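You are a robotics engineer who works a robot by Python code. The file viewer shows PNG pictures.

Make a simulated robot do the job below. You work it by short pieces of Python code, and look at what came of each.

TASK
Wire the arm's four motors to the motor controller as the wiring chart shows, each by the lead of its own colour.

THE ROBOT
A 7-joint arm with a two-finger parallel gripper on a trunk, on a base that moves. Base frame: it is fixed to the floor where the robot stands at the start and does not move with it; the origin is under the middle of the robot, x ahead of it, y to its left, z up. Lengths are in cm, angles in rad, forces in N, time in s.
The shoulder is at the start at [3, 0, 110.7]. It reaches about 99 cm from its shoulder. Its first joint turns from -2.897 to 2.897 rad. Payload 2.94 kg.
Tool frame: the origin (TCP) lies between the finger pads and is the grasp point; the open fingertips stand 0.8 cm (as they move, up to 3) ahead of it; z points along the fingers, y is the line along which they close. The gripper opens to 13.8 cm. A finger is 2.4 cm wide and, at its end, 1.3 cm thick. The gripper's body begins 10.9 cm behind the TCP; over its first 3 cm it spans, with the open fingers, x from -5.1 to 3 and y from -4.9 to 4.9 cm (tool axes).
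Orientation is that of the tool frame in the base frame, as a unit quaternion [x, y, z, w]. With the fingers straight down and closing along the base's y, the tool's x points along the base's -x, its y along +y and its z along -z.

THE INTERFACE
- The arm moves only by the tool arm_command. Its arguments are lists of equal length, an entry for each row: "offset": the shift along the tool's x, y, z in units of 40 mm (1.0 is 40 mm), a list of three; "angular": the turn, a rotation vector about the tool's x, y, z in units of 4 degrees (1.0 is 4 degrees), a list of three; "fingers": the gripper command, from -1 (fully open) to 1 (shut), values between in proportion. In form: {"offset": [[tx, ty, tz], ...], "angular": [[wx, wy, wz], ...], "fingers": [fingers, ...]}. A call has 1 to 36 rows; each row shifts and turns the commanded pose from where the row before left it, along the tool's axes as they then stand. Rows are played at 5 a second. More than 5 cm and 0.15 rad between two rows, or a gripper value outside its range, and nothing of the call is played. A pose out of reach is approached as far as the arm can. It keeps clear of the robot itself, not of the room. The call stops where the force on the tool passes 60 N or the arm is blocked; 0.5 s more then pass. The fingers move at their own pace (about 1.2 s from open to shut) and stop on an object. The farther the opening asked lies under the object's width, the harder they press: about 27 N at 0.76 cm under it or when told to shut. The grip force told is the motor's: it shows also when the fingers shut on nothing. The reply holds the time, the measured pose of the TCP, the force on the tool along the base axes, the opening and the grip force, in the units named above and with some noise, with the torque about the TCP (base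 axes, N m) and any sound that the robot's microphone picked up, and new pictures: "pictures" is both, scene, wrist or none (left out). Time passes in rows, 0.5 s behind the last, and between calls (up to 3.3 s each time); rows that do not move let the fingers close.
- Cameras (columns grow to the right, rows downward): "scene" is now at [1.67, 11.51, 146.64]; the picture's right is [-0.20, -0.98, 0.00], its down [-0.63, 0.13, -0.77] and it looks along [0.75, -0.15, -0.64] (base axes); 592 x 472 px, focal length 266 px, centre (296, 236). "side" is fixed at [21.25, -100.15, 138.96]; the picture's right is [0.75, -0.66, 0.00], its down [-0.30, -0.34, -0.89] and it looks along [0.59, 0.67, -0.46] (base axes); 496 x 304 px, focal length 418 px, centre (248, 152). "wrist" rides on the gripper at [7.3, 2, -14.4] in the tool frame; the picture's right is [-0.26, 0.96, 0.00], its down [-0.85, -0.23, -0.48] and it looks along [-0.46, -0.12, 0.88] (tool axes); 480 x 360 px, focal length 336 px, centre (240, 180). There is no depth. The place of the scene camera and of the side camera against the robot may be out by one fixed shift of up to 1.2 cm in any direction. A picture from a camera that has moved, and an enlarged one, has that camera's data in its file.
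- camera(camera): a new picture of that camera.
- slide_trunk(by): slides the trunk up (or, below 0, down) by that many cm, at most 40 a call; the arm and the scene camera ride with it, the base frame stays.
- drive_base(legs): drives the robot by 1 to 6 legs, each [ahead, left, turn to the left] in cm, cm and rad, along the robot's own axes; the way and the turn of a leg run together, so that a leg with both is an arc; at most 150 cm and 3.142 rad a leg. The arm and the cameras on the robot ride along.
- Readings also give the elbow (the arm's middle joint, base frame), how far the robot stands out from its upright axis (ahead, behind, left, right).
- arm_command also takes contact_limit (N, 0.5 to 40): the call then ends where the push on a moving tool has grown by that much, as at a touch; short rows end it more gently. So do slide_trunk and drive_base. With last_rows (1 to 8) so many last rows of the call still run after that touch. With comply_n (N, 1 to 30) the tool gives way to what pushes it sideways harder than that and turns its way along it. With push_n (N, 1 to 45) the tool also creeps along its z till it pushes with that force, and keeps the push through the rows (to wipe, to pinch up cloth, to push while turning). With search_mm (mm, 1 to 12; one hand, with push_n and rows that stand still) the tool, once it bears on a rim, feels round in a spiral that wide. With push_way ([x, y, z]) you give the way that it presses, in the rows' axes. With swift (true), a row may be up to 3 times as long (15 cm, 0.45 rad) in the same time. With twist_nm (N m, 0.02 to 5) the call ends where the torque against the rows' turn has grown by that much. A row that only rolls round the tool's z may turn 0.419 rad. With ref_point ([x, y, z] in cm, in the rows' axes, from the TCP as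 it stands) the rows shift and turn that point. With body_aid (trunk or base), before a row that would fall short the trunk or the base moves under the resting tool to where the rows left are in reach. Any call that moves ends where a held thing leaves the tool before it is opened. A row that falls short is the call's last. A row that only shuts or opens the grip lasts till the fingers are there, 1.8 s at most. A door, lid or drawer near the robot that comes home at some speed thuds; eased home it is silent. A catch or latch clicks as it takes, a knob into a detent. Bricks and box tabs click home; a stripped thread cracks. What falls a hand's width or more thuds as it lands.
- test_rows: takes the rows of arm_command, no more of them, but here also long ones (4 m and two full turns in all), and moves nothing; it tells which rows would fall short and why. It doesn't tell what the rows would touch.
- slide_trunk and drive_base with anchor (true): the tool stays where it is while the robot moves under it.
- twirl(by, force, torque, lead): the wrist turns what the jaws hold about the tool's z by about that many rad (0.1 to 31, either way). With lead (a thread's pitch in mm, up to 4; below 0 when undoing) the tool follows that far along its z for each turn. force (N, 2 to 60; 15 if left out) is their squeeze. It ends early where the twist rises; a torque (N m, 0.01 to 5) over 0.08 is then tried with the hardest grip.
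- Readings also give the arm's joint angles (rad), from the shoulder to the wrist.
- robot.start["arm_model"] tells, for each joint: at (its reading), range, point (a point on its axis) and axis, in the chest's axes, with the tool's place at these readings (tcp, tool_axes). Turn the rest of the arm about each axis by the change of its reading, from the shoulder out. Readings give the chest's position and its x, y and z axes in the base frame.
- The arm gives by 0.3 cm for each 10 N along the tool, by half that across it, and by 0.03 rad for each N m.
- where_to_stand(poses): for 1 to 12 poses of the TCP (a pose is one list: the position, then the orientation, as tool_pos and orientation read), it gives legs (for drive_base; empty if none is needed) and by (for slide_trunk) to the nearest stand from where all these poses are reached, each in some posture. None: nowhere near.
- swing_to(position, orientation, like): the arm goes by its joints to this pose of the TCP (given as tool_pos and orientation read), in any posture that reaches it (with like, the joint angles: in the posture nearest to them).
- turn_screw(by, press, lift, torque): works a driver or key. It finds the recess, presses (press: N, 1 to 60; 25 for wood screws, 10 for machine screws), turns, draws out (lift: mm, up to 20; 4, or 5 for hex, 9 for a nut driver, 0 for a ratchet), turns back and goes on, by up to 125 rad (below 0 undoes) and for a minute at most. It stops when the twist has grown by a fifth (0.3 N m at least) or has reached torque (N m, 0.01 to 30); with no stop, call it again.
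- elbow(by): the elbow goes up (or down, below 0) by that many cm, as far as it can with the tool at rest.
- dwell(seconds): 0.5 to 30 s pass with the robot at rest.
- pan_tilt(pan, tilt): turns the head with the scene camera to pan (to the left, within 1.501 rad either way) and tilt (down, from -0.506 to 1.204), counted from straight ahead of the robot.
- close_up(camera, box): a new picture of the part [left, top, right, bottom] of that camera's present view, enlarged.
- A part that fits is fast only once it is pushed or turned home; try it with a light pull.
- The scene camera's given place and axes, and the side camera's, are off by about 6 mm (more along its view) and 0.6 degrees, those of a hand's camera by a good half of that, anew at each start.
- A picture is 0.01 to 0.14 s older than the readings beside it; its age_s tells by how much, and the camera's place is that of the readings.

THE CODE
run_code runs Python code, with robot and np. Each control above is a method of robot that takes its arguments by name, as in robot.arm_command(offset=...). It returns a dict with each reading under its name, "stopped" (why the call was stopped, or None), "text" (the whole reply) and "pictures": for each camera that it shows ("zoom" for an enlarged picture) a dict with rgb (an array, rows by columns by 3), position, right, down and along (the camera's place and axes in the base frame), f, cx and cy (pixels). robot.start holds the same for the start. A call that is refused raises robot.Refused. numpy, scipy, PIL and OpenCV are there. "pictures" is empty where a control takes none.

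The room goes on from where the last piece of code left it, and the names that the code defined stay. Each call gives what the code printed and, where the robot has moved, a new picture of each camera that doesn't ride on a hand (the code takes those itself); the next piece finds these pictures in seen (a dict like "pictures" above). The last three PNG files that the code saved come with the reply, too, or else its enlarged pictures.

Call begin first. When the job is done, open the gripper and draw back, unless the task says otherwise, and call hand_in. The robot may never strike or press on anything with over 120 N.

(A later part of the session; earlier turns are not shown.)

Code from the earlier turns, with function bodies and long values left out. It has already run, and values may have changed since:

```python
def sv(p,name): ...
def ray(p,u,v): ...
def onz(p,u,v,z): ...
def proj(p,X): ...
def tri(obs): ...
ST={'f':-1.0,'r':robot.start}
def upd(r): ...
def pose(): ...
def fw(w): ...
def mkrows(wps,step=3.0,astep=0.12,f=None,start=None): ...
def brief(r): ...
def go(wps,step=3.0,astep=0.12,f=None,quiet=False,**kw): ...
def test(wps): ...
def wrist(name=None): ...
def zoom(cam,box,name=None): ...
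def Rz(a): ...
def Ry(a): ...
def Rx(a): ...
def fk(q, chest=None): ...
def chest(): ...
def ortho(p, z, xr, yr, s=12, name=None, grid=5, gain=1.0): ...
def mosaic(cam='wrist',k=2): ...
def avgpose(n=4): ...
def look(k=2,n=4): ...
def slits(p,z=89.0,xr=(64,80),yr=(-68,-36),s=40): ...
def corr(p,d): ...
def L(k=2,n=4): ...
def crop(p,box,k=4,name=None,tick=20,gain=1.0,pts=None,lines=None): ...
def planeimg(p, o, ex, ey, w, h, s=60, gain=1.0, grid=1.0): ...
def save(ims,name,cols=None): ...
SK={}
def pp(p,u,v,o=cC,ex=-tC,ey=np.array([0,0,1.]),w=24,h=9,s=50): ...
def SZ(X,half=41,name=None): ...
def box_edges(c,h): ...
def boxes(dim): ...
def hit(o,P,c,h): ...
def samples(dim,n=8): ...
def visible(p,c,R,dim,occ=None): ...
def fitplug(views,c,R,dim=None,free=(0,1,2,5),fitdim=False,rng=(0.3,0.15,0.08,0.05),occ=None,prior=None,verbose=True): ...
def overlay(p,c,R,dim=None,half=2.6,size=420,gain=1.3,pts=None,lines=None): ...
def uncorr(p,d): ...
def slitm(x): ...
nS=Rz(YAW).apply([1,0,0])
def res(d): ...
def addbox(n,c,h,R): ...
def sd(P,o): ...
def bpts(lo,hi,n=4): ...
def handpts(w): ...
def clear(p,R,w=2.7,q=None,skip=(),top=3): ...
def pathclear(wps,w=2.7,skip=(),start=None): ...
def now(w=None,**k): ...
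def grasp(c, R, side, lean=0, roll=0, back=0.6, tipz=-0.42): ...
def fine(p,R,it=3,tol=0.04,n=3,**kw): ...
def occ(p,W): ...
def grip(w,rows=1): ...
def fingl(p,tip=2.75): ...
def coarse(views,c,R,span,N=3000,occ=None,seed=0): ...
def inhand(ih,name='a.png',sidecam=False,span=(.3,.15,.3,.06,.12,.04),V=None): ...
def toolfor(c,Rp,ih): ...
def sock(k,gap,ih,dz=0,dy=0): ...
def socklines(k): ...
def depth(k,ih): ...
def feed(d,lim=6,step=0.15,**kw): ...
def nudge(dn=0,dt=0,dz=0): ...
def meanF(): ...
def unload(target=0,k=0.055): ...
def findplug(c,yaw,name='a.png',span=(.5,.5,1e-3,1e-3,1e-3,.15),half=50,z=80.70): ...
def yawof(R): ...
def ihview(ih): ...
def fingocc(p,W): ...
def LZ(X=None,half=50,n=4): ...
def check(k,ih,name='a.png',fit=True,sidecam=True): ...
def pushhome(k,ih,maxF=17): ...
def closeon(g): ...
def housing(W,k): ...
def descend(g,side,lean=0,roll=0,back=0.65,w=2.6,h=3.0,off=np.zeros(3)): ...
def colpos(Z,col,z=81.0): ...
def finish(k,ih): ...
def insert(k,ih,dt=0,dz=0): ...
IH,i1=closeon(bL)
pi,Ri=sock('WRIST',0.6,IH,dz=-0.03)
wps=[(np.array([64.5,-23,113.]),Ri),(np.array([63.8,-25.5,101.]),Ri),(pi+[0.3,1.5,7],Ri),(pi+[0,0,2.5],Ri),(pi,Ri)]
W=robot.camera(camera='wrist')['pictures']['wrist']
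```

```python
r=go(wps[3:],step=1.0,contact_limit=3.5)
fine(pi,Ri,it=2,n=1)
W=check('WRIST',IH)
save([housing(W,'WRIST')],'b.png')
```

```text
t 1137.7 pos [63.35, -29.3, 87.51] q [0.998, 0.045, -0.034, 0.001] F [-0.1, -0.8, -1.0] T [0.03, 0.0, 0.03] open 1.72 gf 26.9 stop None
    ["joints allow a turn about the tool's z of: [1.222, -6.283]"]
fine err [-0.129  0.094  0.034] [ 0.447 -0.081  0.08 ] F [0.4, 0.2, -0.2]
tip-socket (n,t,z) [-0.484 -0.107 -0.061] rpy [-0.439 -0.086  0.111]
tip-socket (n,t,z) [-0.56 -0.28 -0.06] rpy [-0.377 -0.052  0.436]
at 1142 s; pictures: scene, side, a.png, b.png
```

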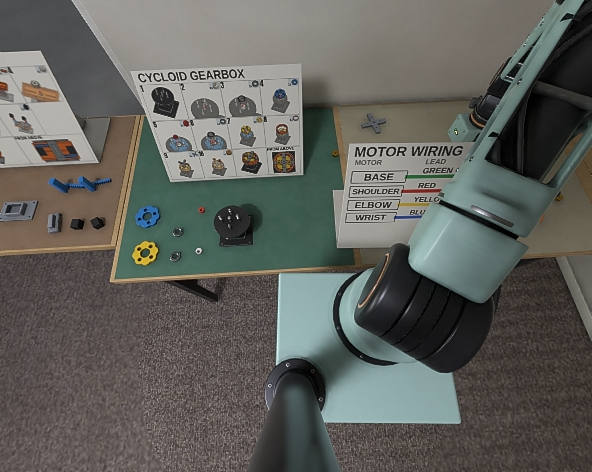

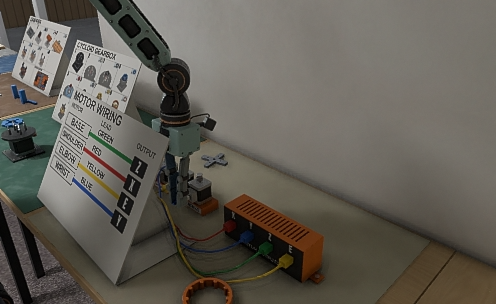

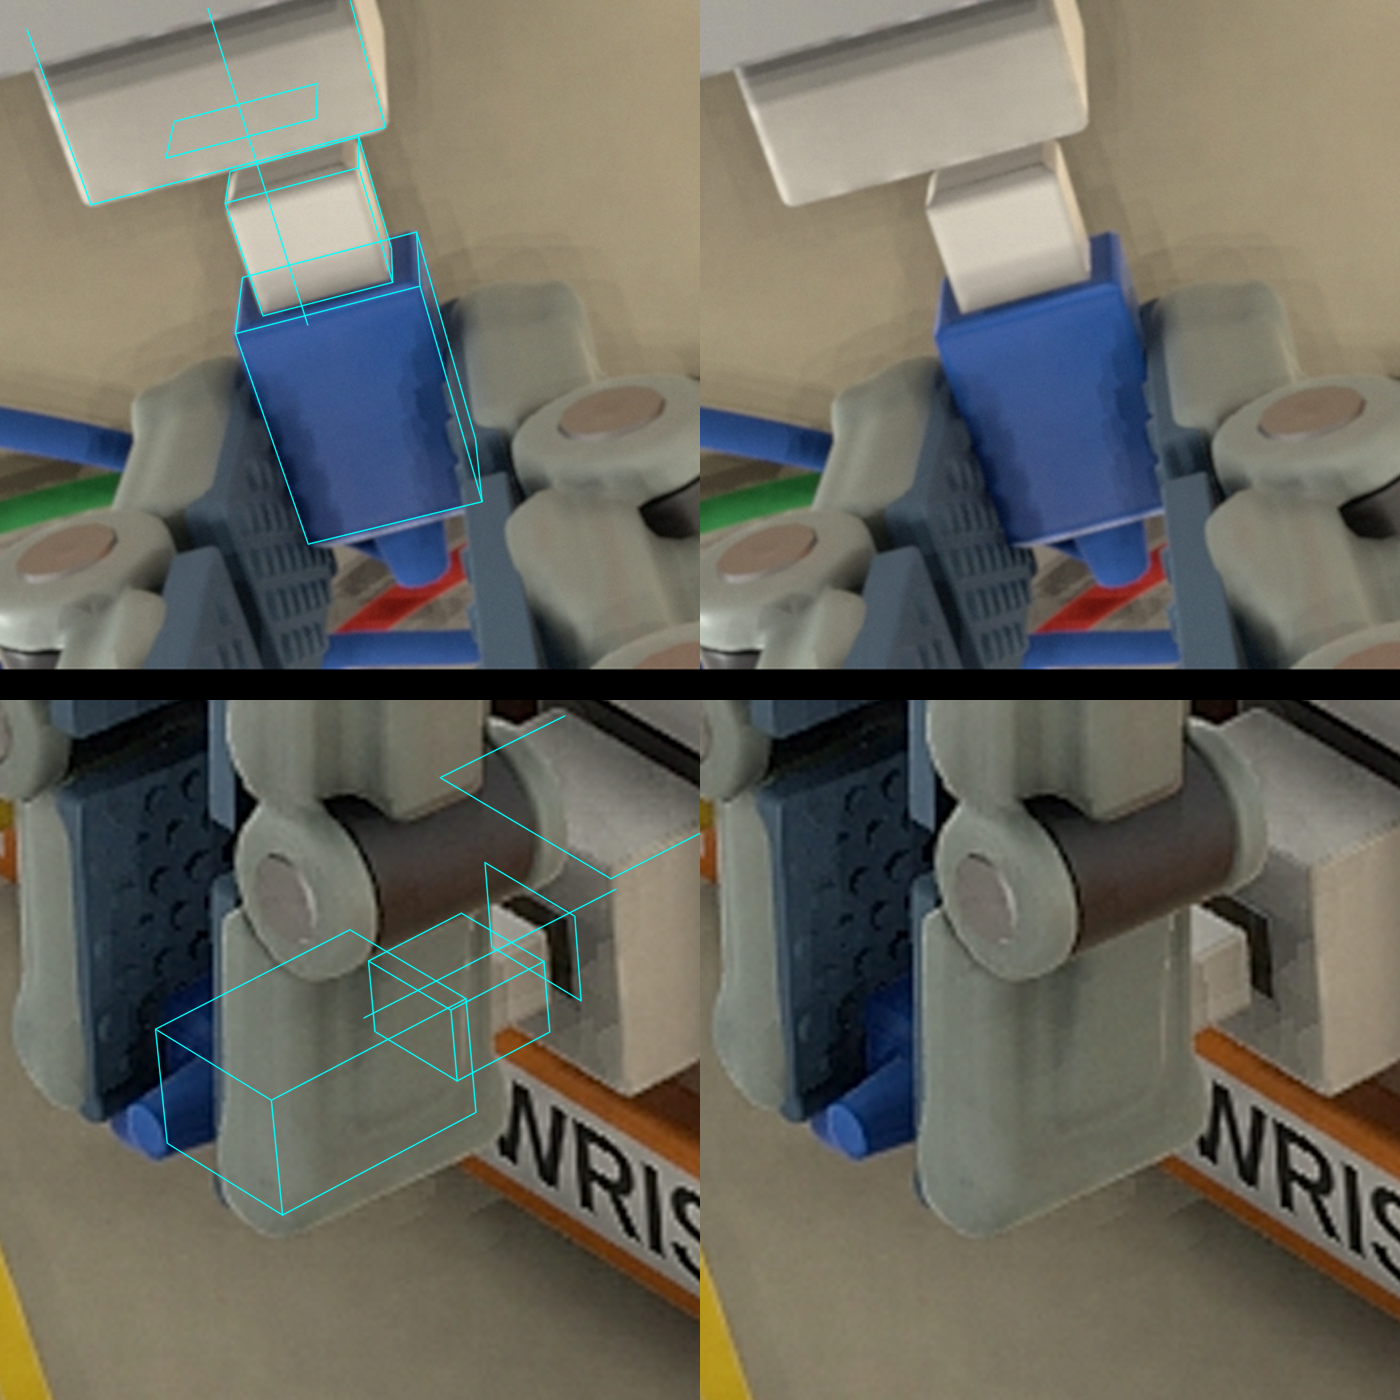

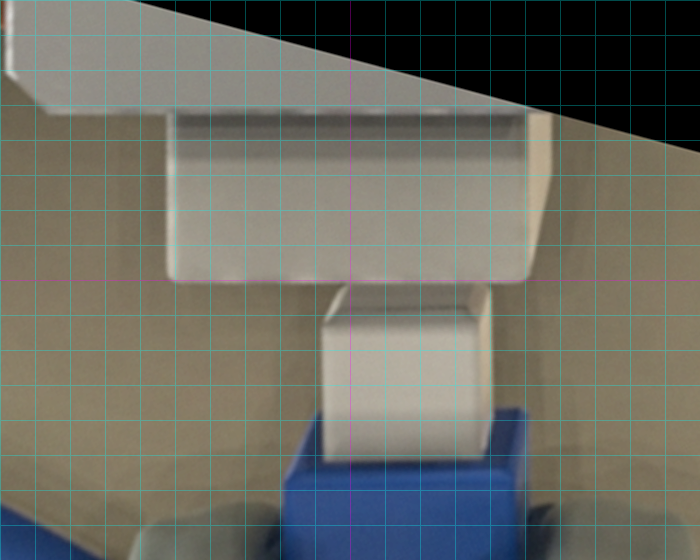

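```python
nudge(0.15,0.31,-0.11)
W=check('WRIST',IH)
save([housing(W,'WRIST')],'b.png')
```

```text
tip-socket (n,t,z) [-0.321  0.121 -0.271] rpy [-0.439 -0.086  0.111]
tip-socket (n,t,z) [-0.6    0.118 -0.269] rpy [-0.369 -0.12  -0.664]
at 1145 s; pictures: scene, side, a.png, b.png
```

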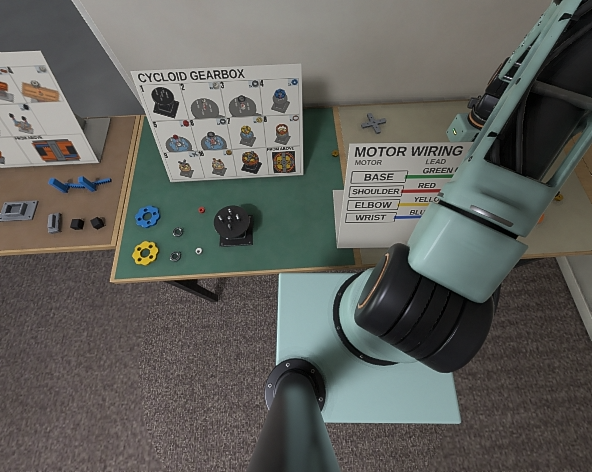

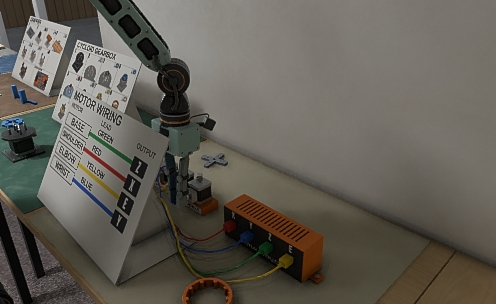

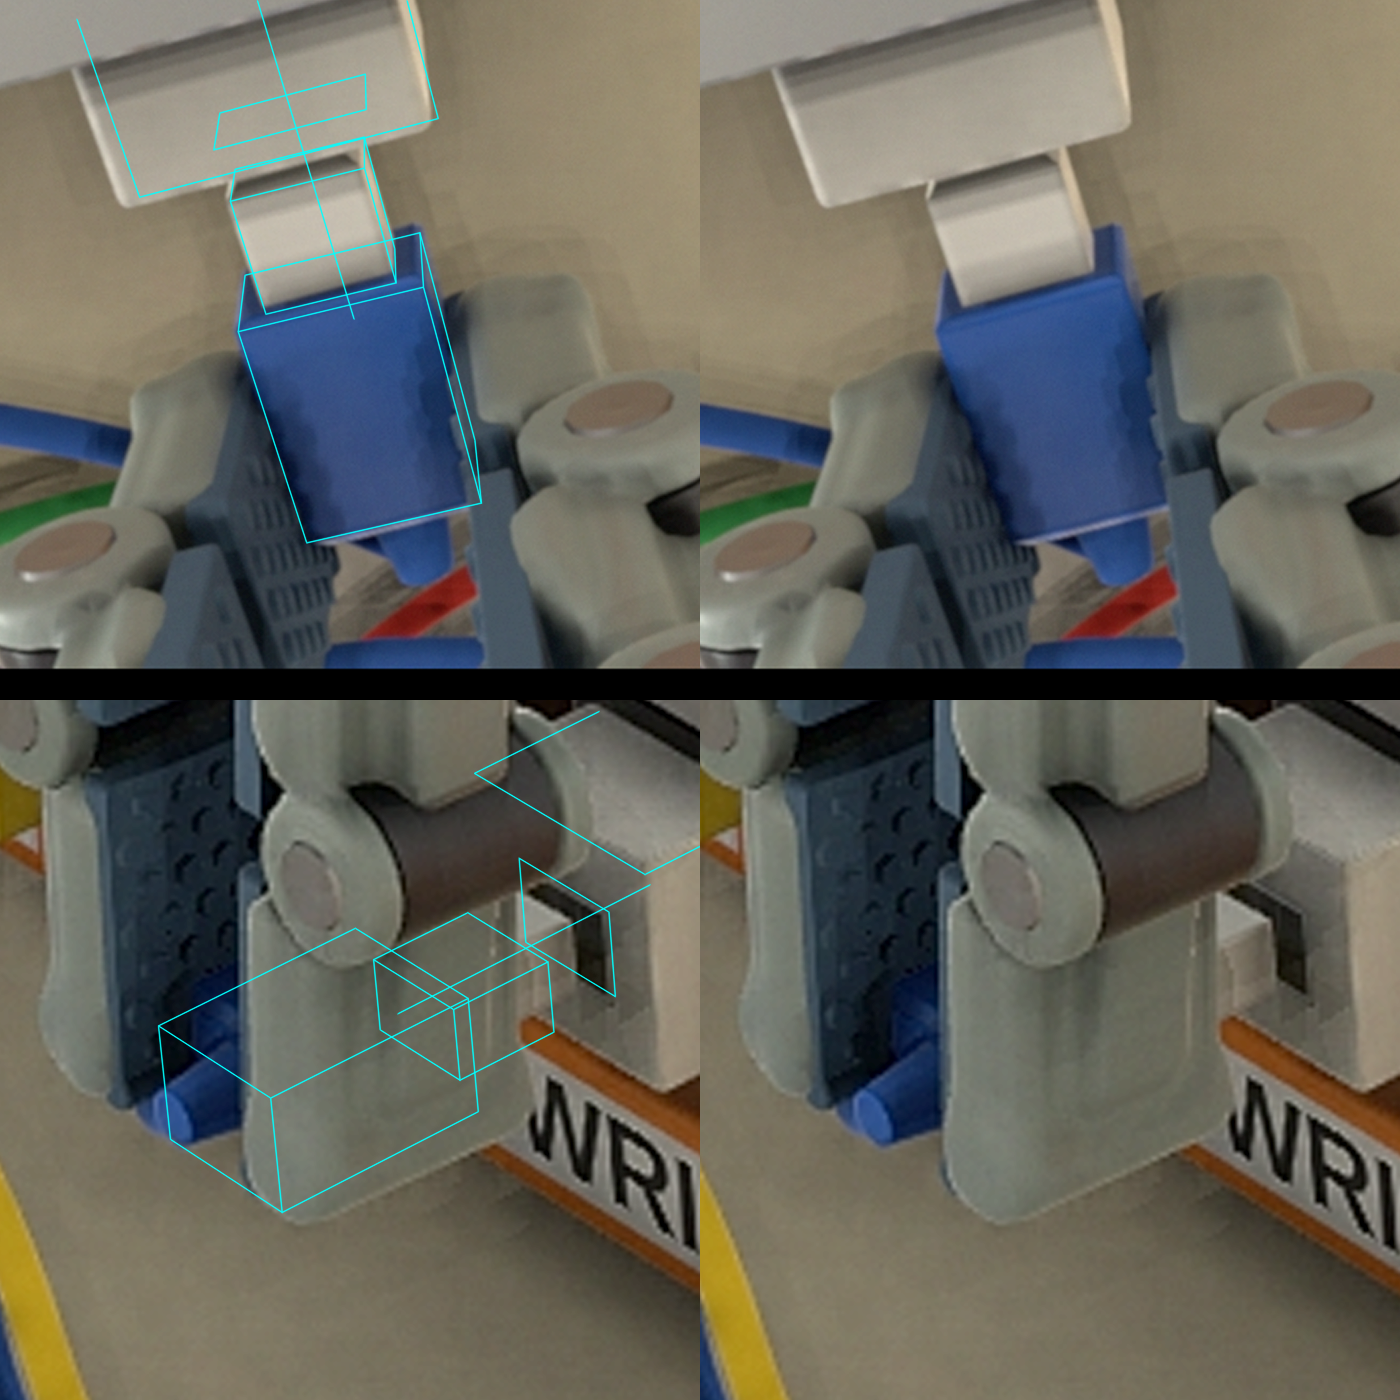

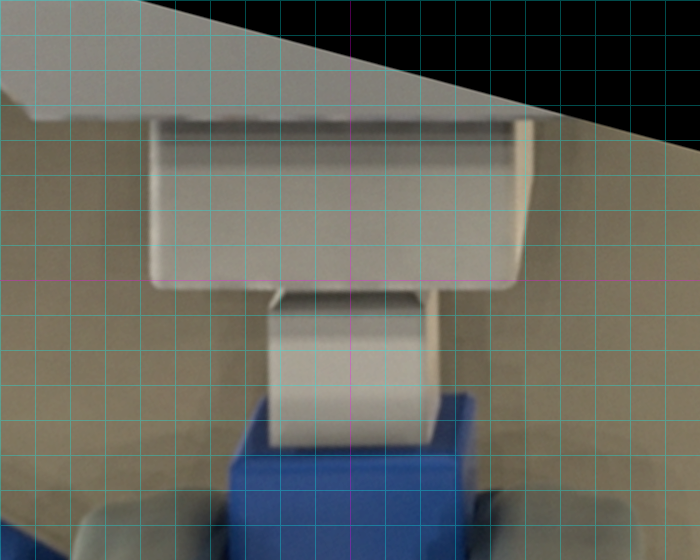

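```python
ok=insert('WRIST',IH,0,0);print(ok)
W=check('WRIST',IH,fit=False)
```

```text
tip (n,t,z) [-0.153  0.285  0.029] F(n,t,z) [-0.223 -0.284 -0.2  ] ['mean force: [-0.1, -0.01, -0.18]']
t 1148.8 pos [64.25, -29.1, 87.14] q [0.998, 0.044, -0.038, 0.004] F [-0.2, -0.3, -0.2] T [0.01, 0.03, 0.02] open 1.72 gf 26.9 stop stopped in row 7: the force on the tool changed by as much as was asked; the commanded pose now lies on the row's line, as far along as the tool got
    ["joints allow a turn about the tool's z of: [1.222, -6.283]", "stopped in row 7: the force on the tool changed by as much as was asked; the commanded pose now lies on the row's line, as far along as the tool got"]
tip (n,t,z) [ 0.369  0.097 -0.266] F(n,t,z) [ 0.407  0.069 -2.2  ] ['mean force: [0.23, -0.27, -2.69]']
rim [ 0.088  0.224 -2.77 ]
t 1153.2 pos [64.29, -29.09, 87.13] q [0.998, 0.044, -0.037, 0.005] F [-1.3, -0.6, -0.4] T [-0.02, 0.01, 0.0] open 1.72 gf 26.7 stop stopped in row 5: the force on the tool changed by as much as was asked; the commanded pose now lies on the row's line, as far along as the tool got
    ["joints allow a turn about the tool's z of: [1.222, -6.283]", "stopped in row 5: the force on the tool changed by as much as was asked; the commanded pose now lies on the row's line, as far along as the tool got"]
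tip (n,t,z) [ 0.415  0.1   -0.271] F(n,t,z) [-0.023 -0.299 -0.3  ] ['mean force: [-0.32, 0.28, -0.82]']
rim [-0.303  0.364 -0.75 ]
t 1157.7 pos [64.29, -29.07, 87.12] q [0.998, 0.042, -0.034, 0.004] F [-1.6, -1.0, 2.5] T [-0.01, -0.02, -0.03] open 1.72 gf 27.3 stop stopped in row 5: the force on the tool changed by as much as was asked; the commanded pose now lies on the row's line, as far along as the tool got
    ["joints allow a turn about the tool's z of: [1.222, -6.283]", "stopped in row 5: the force on the tool changed by as much as was asked; the commanded pose now lies on the row's line, as far along as the tool got"]
tip (n,t,z) [ 0.437  0.111 -0.26 ] F(n,t,z) [-0.576 -0.958  2.6  ] ['mean force: [-0.44, -0.67, 2.64]']
rim [-0.805 -0.299  2.64 ]
t 1161.9 pos [64.29, -29.08, 87.12] q [0.998, 0.044, -0.034, 0.004] F [-1.2, -1.3, -0.4] T [-0.02, 0.0, -0.03] open 1.72 gf 27.2 stop stopped in row 5: the force on the tool changed by as much as was asked; the commanded pose now lies on the row's line, as far along as the tool got
    ["joints allow a turn about the tool's z of: [1.222, -6.283]", "stopped in row 5: the force on the tool changed by as much as was asked; the commanded pose now lies on the row's line, as far along as the tool got"]
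tip (n,t,z) [ 0.435  0.102 -0.26 ] F(n,t,z) [-0.805 -0.038 -0.7  ] ['mean force: [-0.76, -0.18, -0.87]']
NOT ENTERED
False
tip-socket (n,t,z) [ 0.435  0.102 -0.26 ] rpy [-0.329 -0.09  -0.008]
at 1166 s; pictures: scene, side, a.png
```

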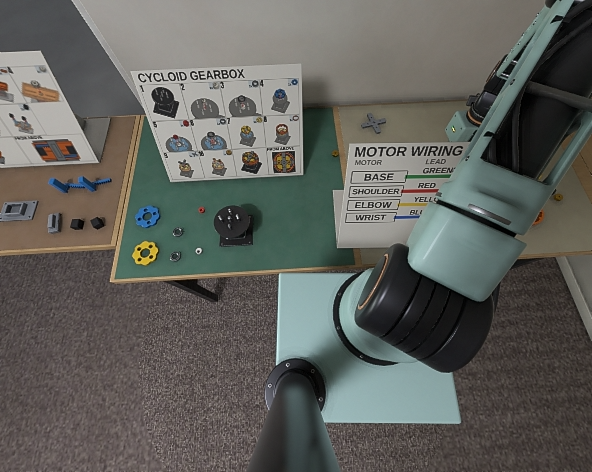

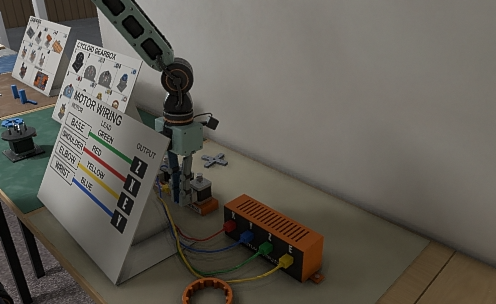

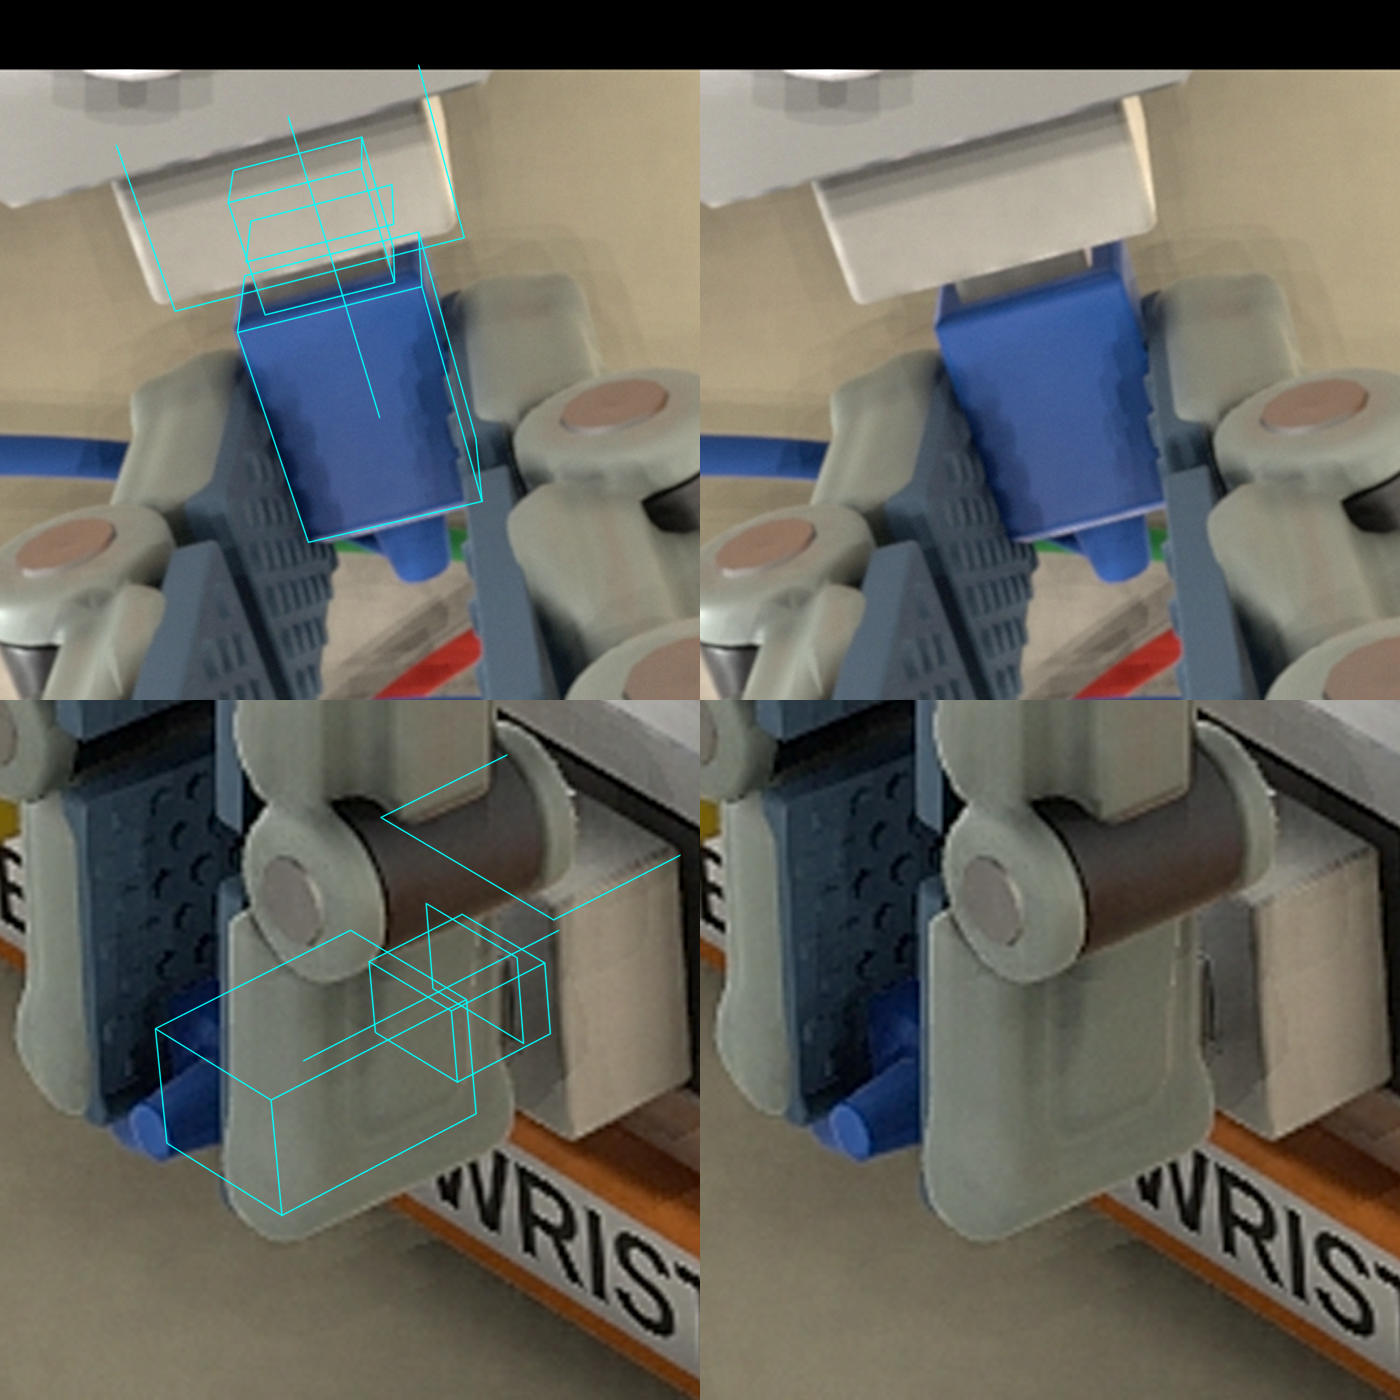

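```python
ok=finish('WRIST',IH);print(ok)
W=check('WRIST',IH,fit=False)
save([housing(W,'WRIST')],'b.png')
```

```text
t 1166.4 pos [64.3, -29.0, 87.24] q [0.998, 0.044, -0.038, 0.005] F [-6.4, -0.5, 0.4] T [-0.03, 0.14, -0.02] open 1.72 gf 27.0 stop None
    ["joints allow a turn about the tool's z of: [1.222, -6.283]"]
  F [-7.791 -0.882  0.91 ]
t 1168.3 pos [64.41, -28.97, 87.29] q [0.998, 0.044, -0.04, 0.005] F [-10.2, -1.4, 1.4] T [-0.04, 0.19, -0.06] open 1.72 gf 27.2 stop None
    ["joints allow a turn about the tool's z of: [1.222, -6.283]"]
  F [-9.771 -0.799  1.46 ]
t 1170.2 pos [64.79, -28.85, 87.24] q [0.998, 0.044, -0.04, 0.005] F [-9.6, -1.0, -0.1] T [-0.07, 0.22, -0.02] open 1.72 gf 26.7 stop None
    ["joints allow a turn about the tool's z of: [1.222, -6.283]", 'heard: snap']
  F [-8.83  -0.692  0.39 ]
SNAP
tip (n,t,z) [ 0.931  0.298 -0.173] F(n,t,z) [-8.529 -0.043  1.3  ] ['mean force: [-8.6, -1.22, 0.23]']
t 1173.4 pos [64.85, -28.99, 87.2] q [0.998, 0.043, -0.04, 0.003] F [-10.5, -2.1, 2.1] T [0.0, 0.21, 0.0] open 1.72 gf 27.1 stop None
    ["joints allow a turn about the tool's z of: [1.222, -6.283]"]
tip (n,t,z) [ 0.971  0.159 -0.212] F(n,t,z) [-11.275  -0.533   1.2  ] ['mean force: [-10.49, -1.24, 1.27]']
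F [ 2.738 -1.044 -1.27 ]
tip (n,t,z) [ 0.986  0.161 -0.204] F(n,t,z) [ 2.493 -0.193 -0.2  ] ['mean force: [2.48, -0.41, -1.41]']
F [ 0.641 -0.14  -0.06 ]
tip (n,t,z) [ 0.971  0.166 -0.21 ] F(n,t,z) [-0.698  0.054  0.4  ] ['mean force: [0.2, -0.18, 0.4]']
True
tip-socket (n,t,z) [ 0.971  0.166 -0.21 ] rpy [-0.325 -0.09   0.107]
at 1186 s; pictures: scene, side, a.png, b.png
```

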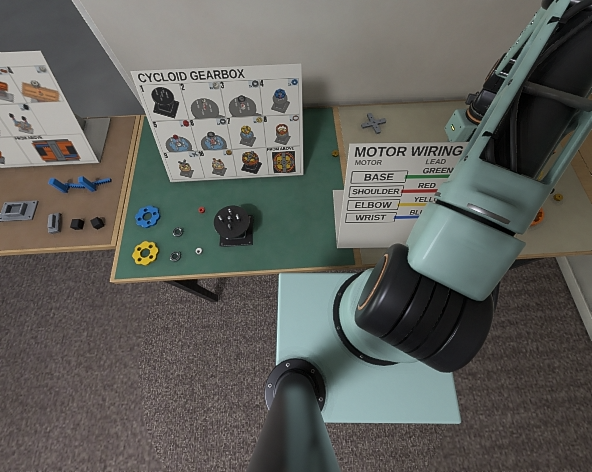

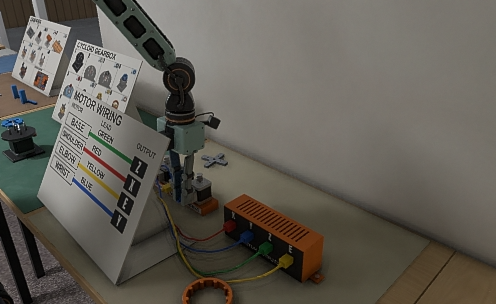

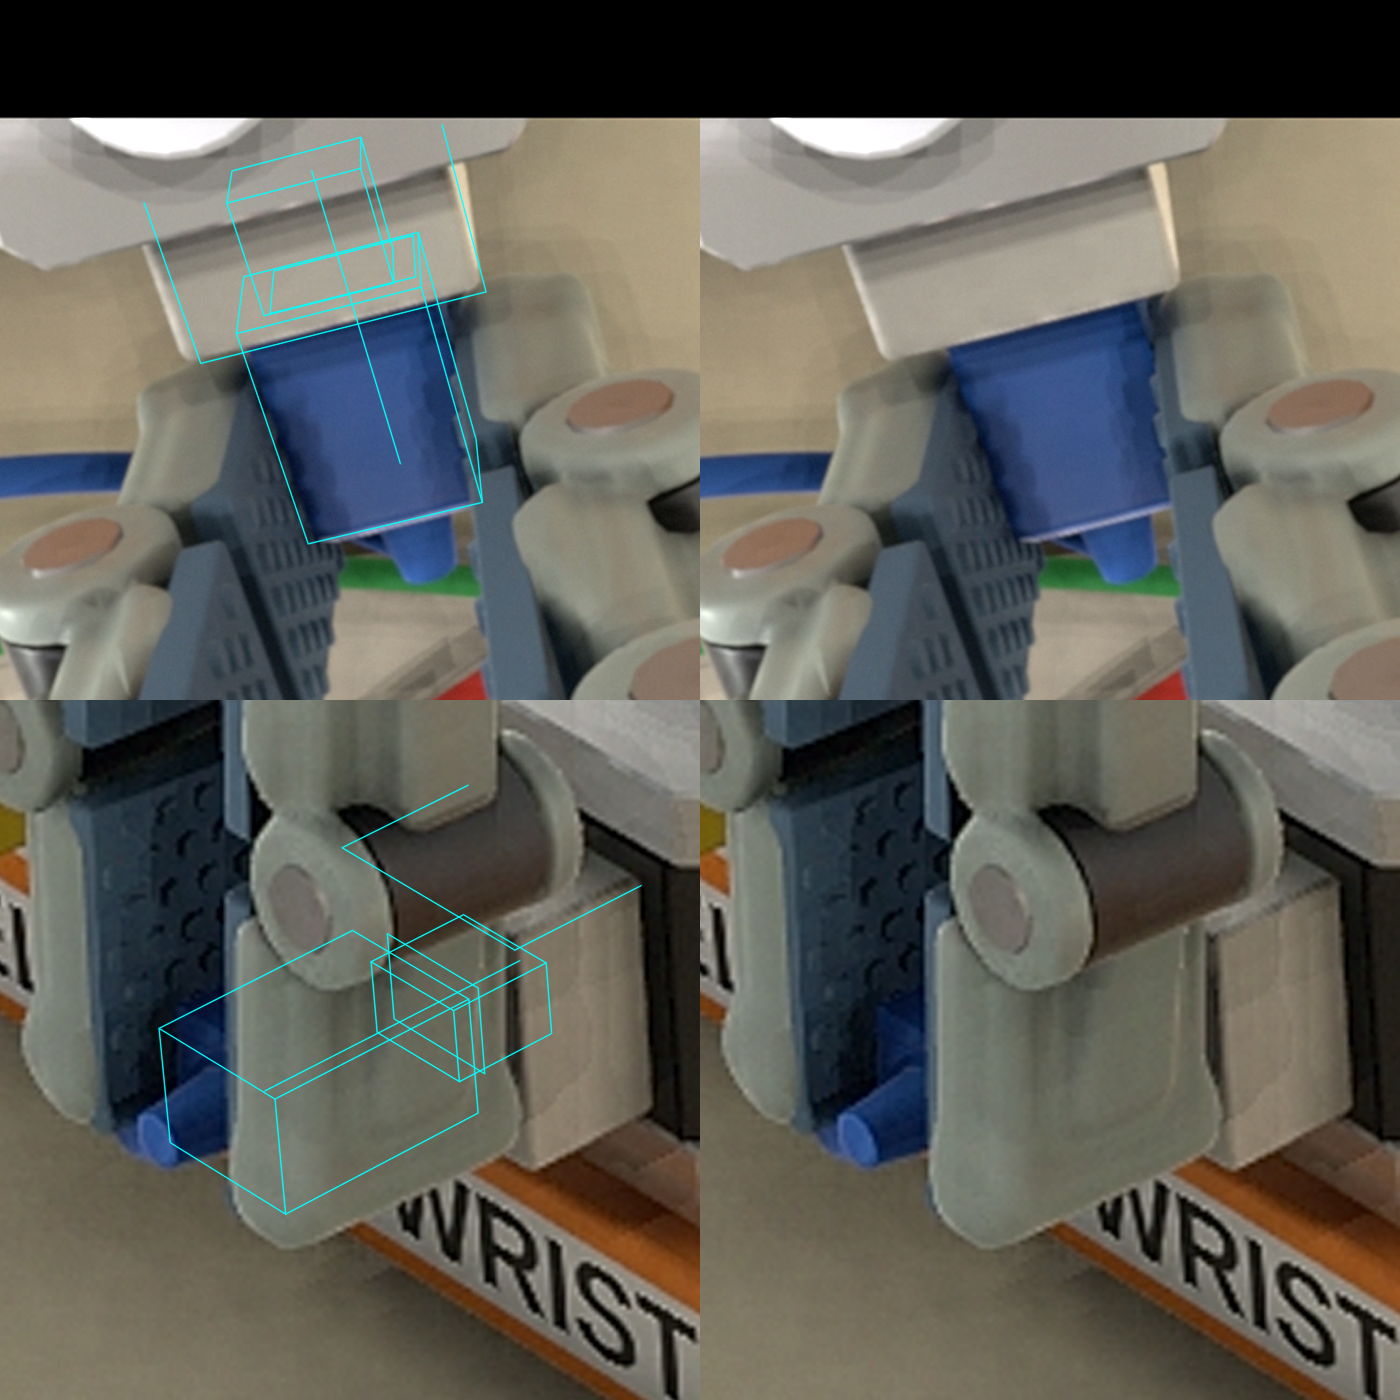

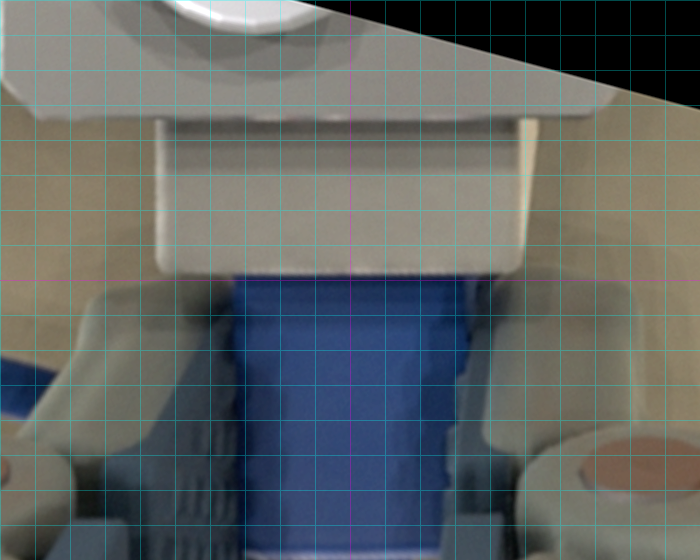

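```python
grip(2.7)
p,R=pose()
go([(p+[0,0,4],R)],step=0.7,contact_limit=3.5)
go([(p+[1.0,1,12],R)],step=1.5,contact_limit=3.5)
Z=SZ([65,-25,85],half=45,name='b.png')
W=robot.camera(camera='wrist')['pictures']['wrist'];save([crop(W,[0,0,480,360],2,tick=0,gain=1.5)],'c.png')
```

```text
t 1186.6 pos [64.82, -28.99, 87.18] q [0.998, 0.045, -0.034, 0.004] F [0.5, -0.8, 0.2] T [0.0, 0.0, -0.03] open 2.68 gf 0.1 stop None
    ['mean force: [0.16, -0.26, 0.96]', "joints allow a turn about the tool's z of: [1.222, -6.283]"]
t 1188.7 pos [64.87, -28.77, 91.24] q [0.998, 0.045, -0.034, 0.005] F [-0.2, 0.7, -0.8] T [0.02, -0.02, 0.0] open 2.72 gf 0.2 stop None
    ["joints allow a turn about the tool's z of: [1.222, -6.283]"]
t 1192.3 pos [65.66, -27.87, 99.12] q [0.998, 0.045, -0.033, 0.005] F [-0.7, -0.2, -0.7] T [-0.03, -0.01, 0.0] open 2.72 gf 0.1 stop None
    ["joints allow a turn about the tool's z of: [1.222, -6.283]"]
at 1192 s; pictures: scene, side, b.png, c.png
```

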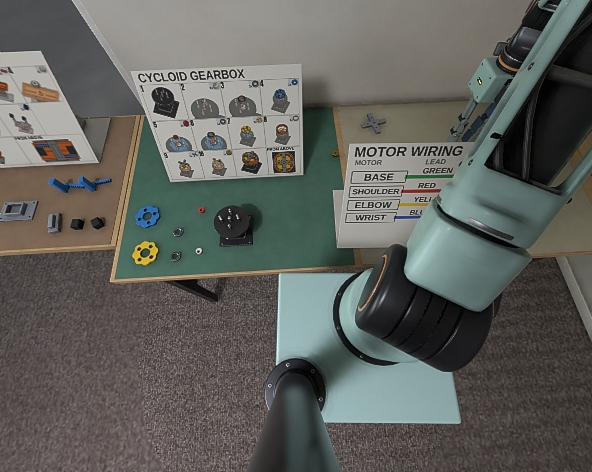

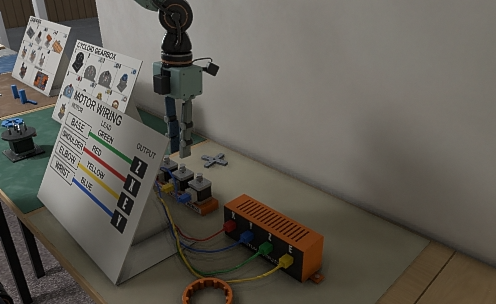

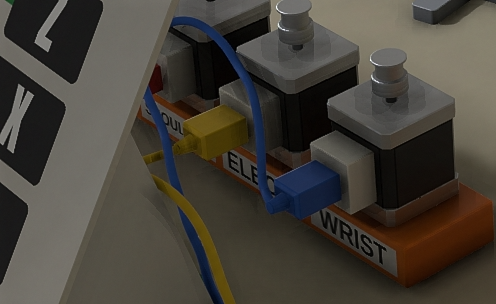

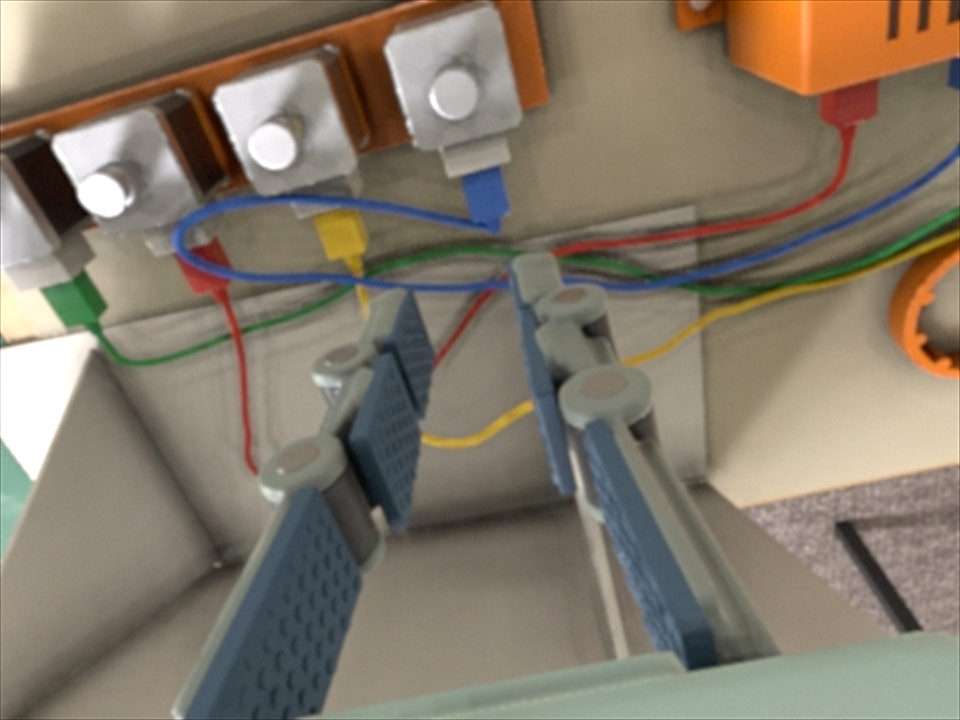

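```python
p,R=pose()
wps=[(np.array([66.5,-26,104.]),R),(np.array([66,-15.5,104.]),R)]
print(test(wps)['text']);pathclear(wps,2.7)
go(wps,step=2,contact_limit=3.5)
ims=[]
for k in ['BASE','SHOULDER','ELBOW','WRIST']:
    W=LZ(SK[k]-1.0*nS,half=45);ims.append(housing(W,k))
save(ims,'a.png',2)
print(SK.keys())
Z=SZ(np.mean([SK[k] for k in SK if len(k)==1],0) if any(len(k)==1 for k in SK) else [66,-48,84],half=50)
save([crop(Z,[0,0,496,304],2.2,tick=0,gain=1.8)],'b.png')
```

```text
every row is in reach
every row is in reach
 -> [ 66.5 -26.  104. ] [(7.39, 'box', 'chart'), (7.7, 'fing', 'chart'), (7.78, 'body', 'chart')]
 -> [ 66.  -15.5 104. ] [(7.89, 'fing', 'chart'), (10.65, 'body', 'chart'), (10.72, 'box', 'chart')]
t 1199.1 pos [65.94, -15.74, 104.11] q [0.998, 0.045, -0.033, 0.006] F [0.1, 0.0, -0.5] T [-0.01, -0.02, -0.01] open 2.72 gf 0.2 stop None
    ["joints allow a turn about the tool's z of: [1.047, -6.283]"]
dict_keys(['WRIST', 'ELBOW', 'SHOULDER', 'BASE', 'X', 'Y', 'Z', 'E'])
at 1207 s; pictures: scene, side, a.png, b.png
```

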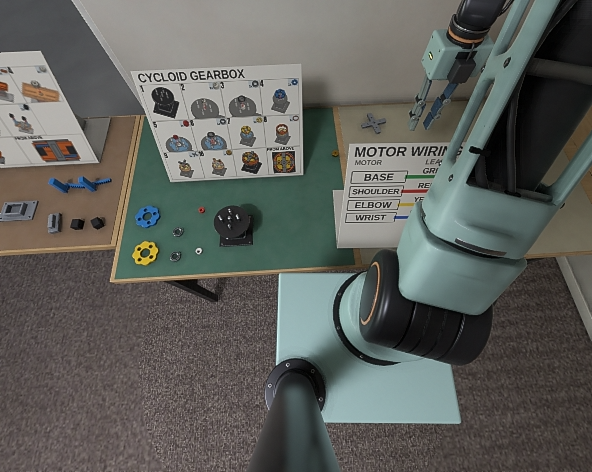

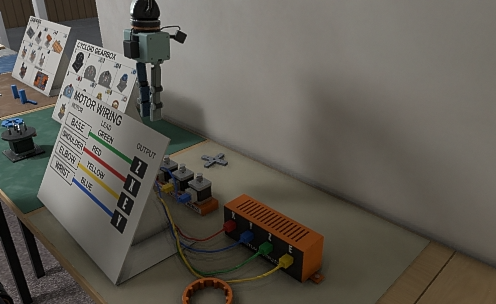

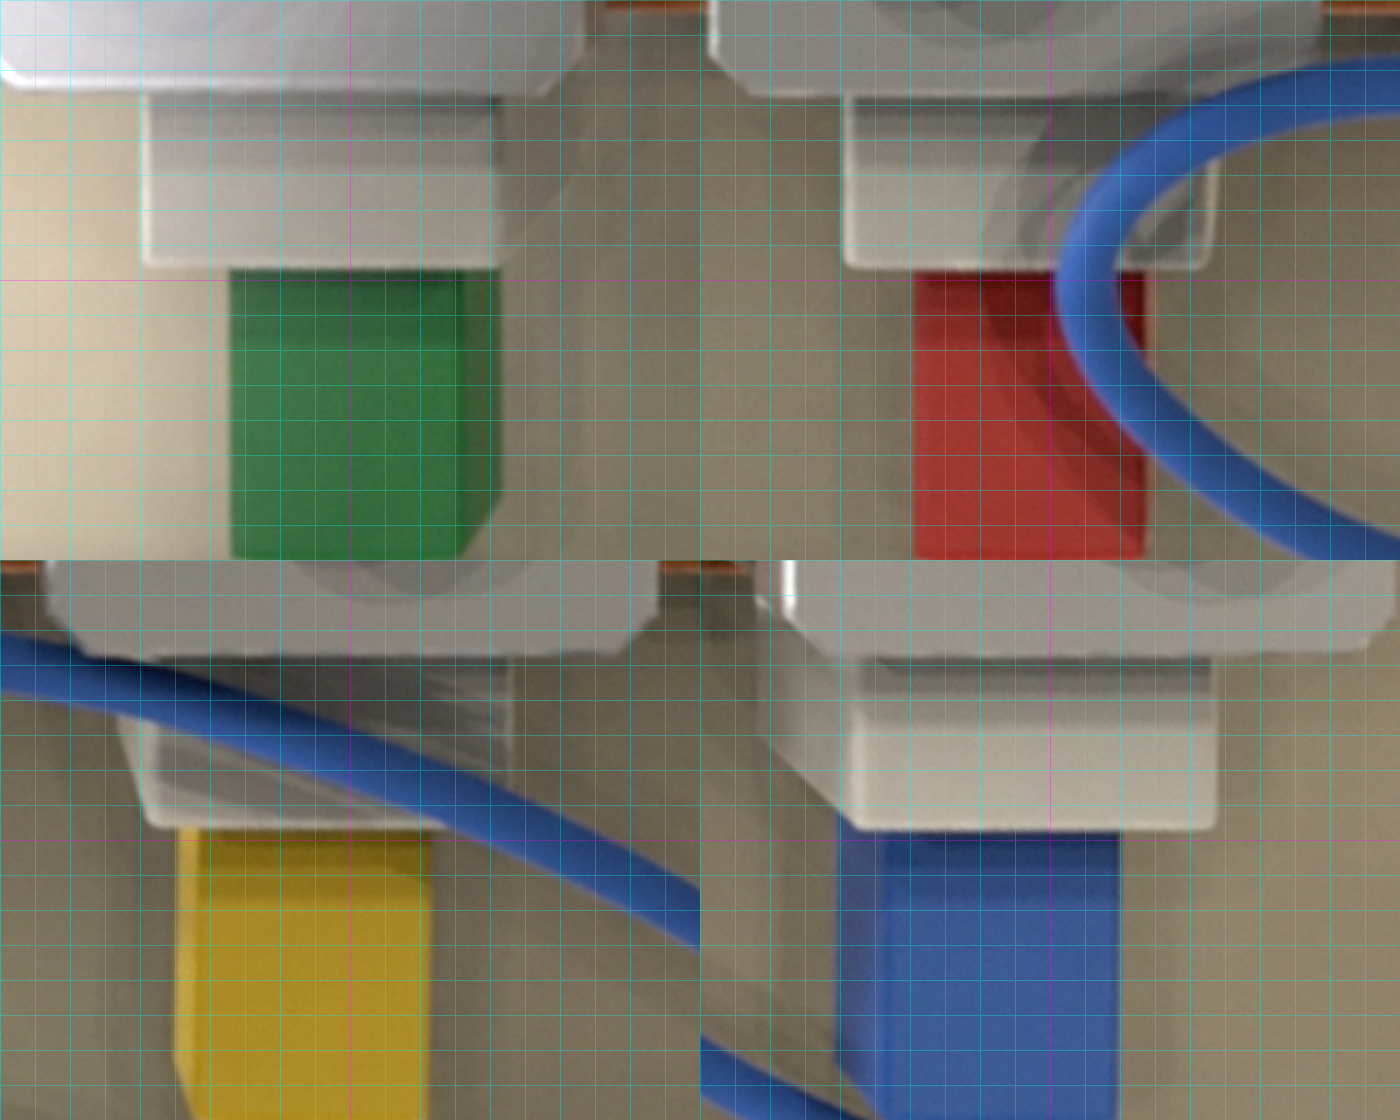

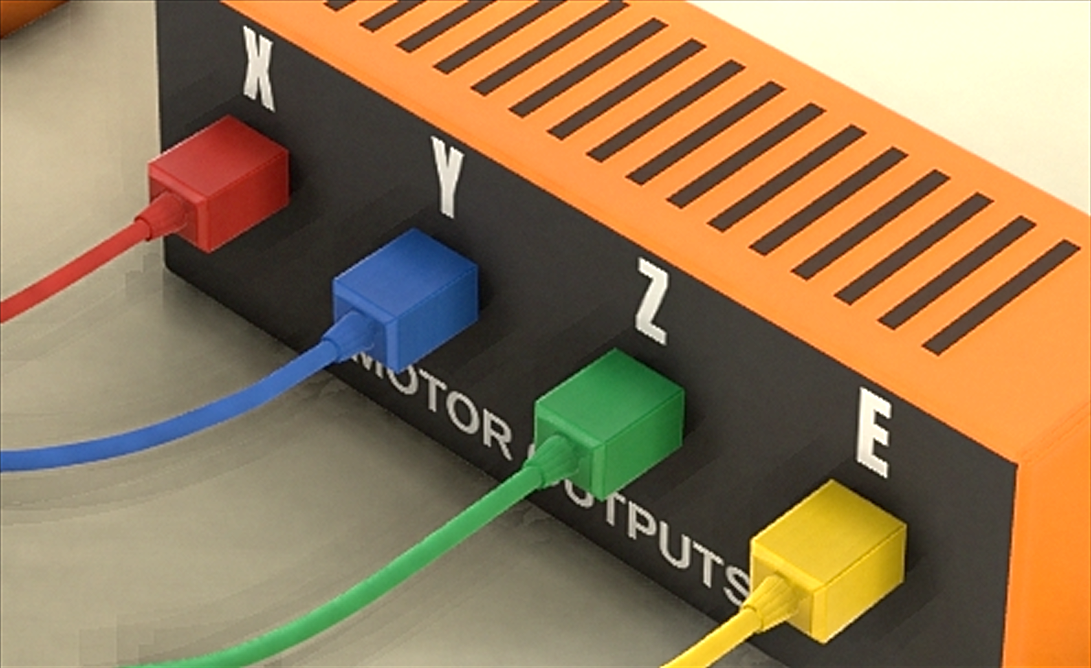

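```python
p,R=pose()
wps=[(np.array([66.5,-15.5,122.]),R)]
print(test(wps)['text'])
go(wps,step=2,contact_limit=4)
ST['f']=-1.0
r=upd(robot.arm_command(offset=[[0,0,0]]*3,angular=[[0,0,0]]*3,fingers=[-1]*3));brief(r)
W=robot.camera(camera='wrist')['pictures']['wrist'];save([crop(W,[0,0,480,360],2,tick=0,gain=1.5)],'c.png')
wps=[(np.array([62,-10,128.]),R)]
print(test(wps)['text'])
go(wps,step=2,contact_limit=4)
r=robot.dwell(seconds=3);print(r['text'])
from PIL import Image
a=robot.start['pictures']['side']['rgb'];b=robot.camera(camera='side')['pictures']['side']['rgb']
im=np.concatenate([a,b],0);im=np.clip(im.astype(float)*1.4,0,255).astype(np.uint8)
Image.fromarray(im).resize((992,1216),Image.LANCZOS).save('a.png')
Zc=robot.close_up(camera='side',box=[30,85,230,290])['pictures']['zoom']['rgb'];Image.fromarray(Zc).resize((Zc.shape[1]*2,Zc.shape[0]*2),Image.LANCZOS).save('b.png')
```

```text
every row is in reach
every row is in reach
t 1214.8 pos [66.55, -15.69, 121.89] q [0.998, 0.044, -0.034, 0.005] F [0.6, 0.4, 0.1] T [0.03, -0.02, 0.01] open 2.72 gf 0.1 stop None
    ["joints allow a turn about the tool's z of: [0.349, -6.283]"]
t 1216.6 pos [66.55, -15.7, 121.87] q [0.998, 0.044, -0.034, 0.005] F [0.2, 1.1, 1.1] T [0.01, 0.01, -0.04] open 13.79 gf 0.0 stop None
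    ['mean force: [0.08, -0.12, -0.19]', "joints allow a turn about the tool's z of: [0.349, -6.283]"]
every row is in reach
every row is in reach
t 1220.9 pos [62.12, -9.81, 128.26] q [0.998, 0.044, -0.034, 0.005] F [0.6, 0.1, -0.2] T [-0.01, 0.04, 0.01] open 13.79 gf 0.0 stop None
    ["joints allow a turn about the tool's z of: [0.175, -5.934]"]
t: 1223.9
tool_pos: [62.12, -9.84, 128.27]
orientation: [0.998, 0.045, -0.034, 0.004]
force: [0.0, -0.2, -0.2]
mean force: [0.02, 0.01, 0.03]
torque: [-0.01, 0.02, -0.03]
opening: 13.79
grasp_force: 0.0
joint angles: [0.148, 0.173, -0.096, 1.552, -0.01, 1.48, 2.813]
elbow: [29.84, -1.46, 157.42]
trunk travel left (down, up): [-44.5, 0.9]
robot x, y, heading: [17.4, 0.37, -0.002]
stands out: [55.5, 28.3, 28.3, 28.3]
chest position: [17.33, 0.41, 122.47]
chest axes: [[1.0, 0.0041, 0.0], [-0.0041, 1.0, 0.0], [0.0, 0.0, 1.0]]
head pan, tilt: [0.0, 1.199]
at 1224 s; pictures: scene, side, c.png, a.png, b.png
```

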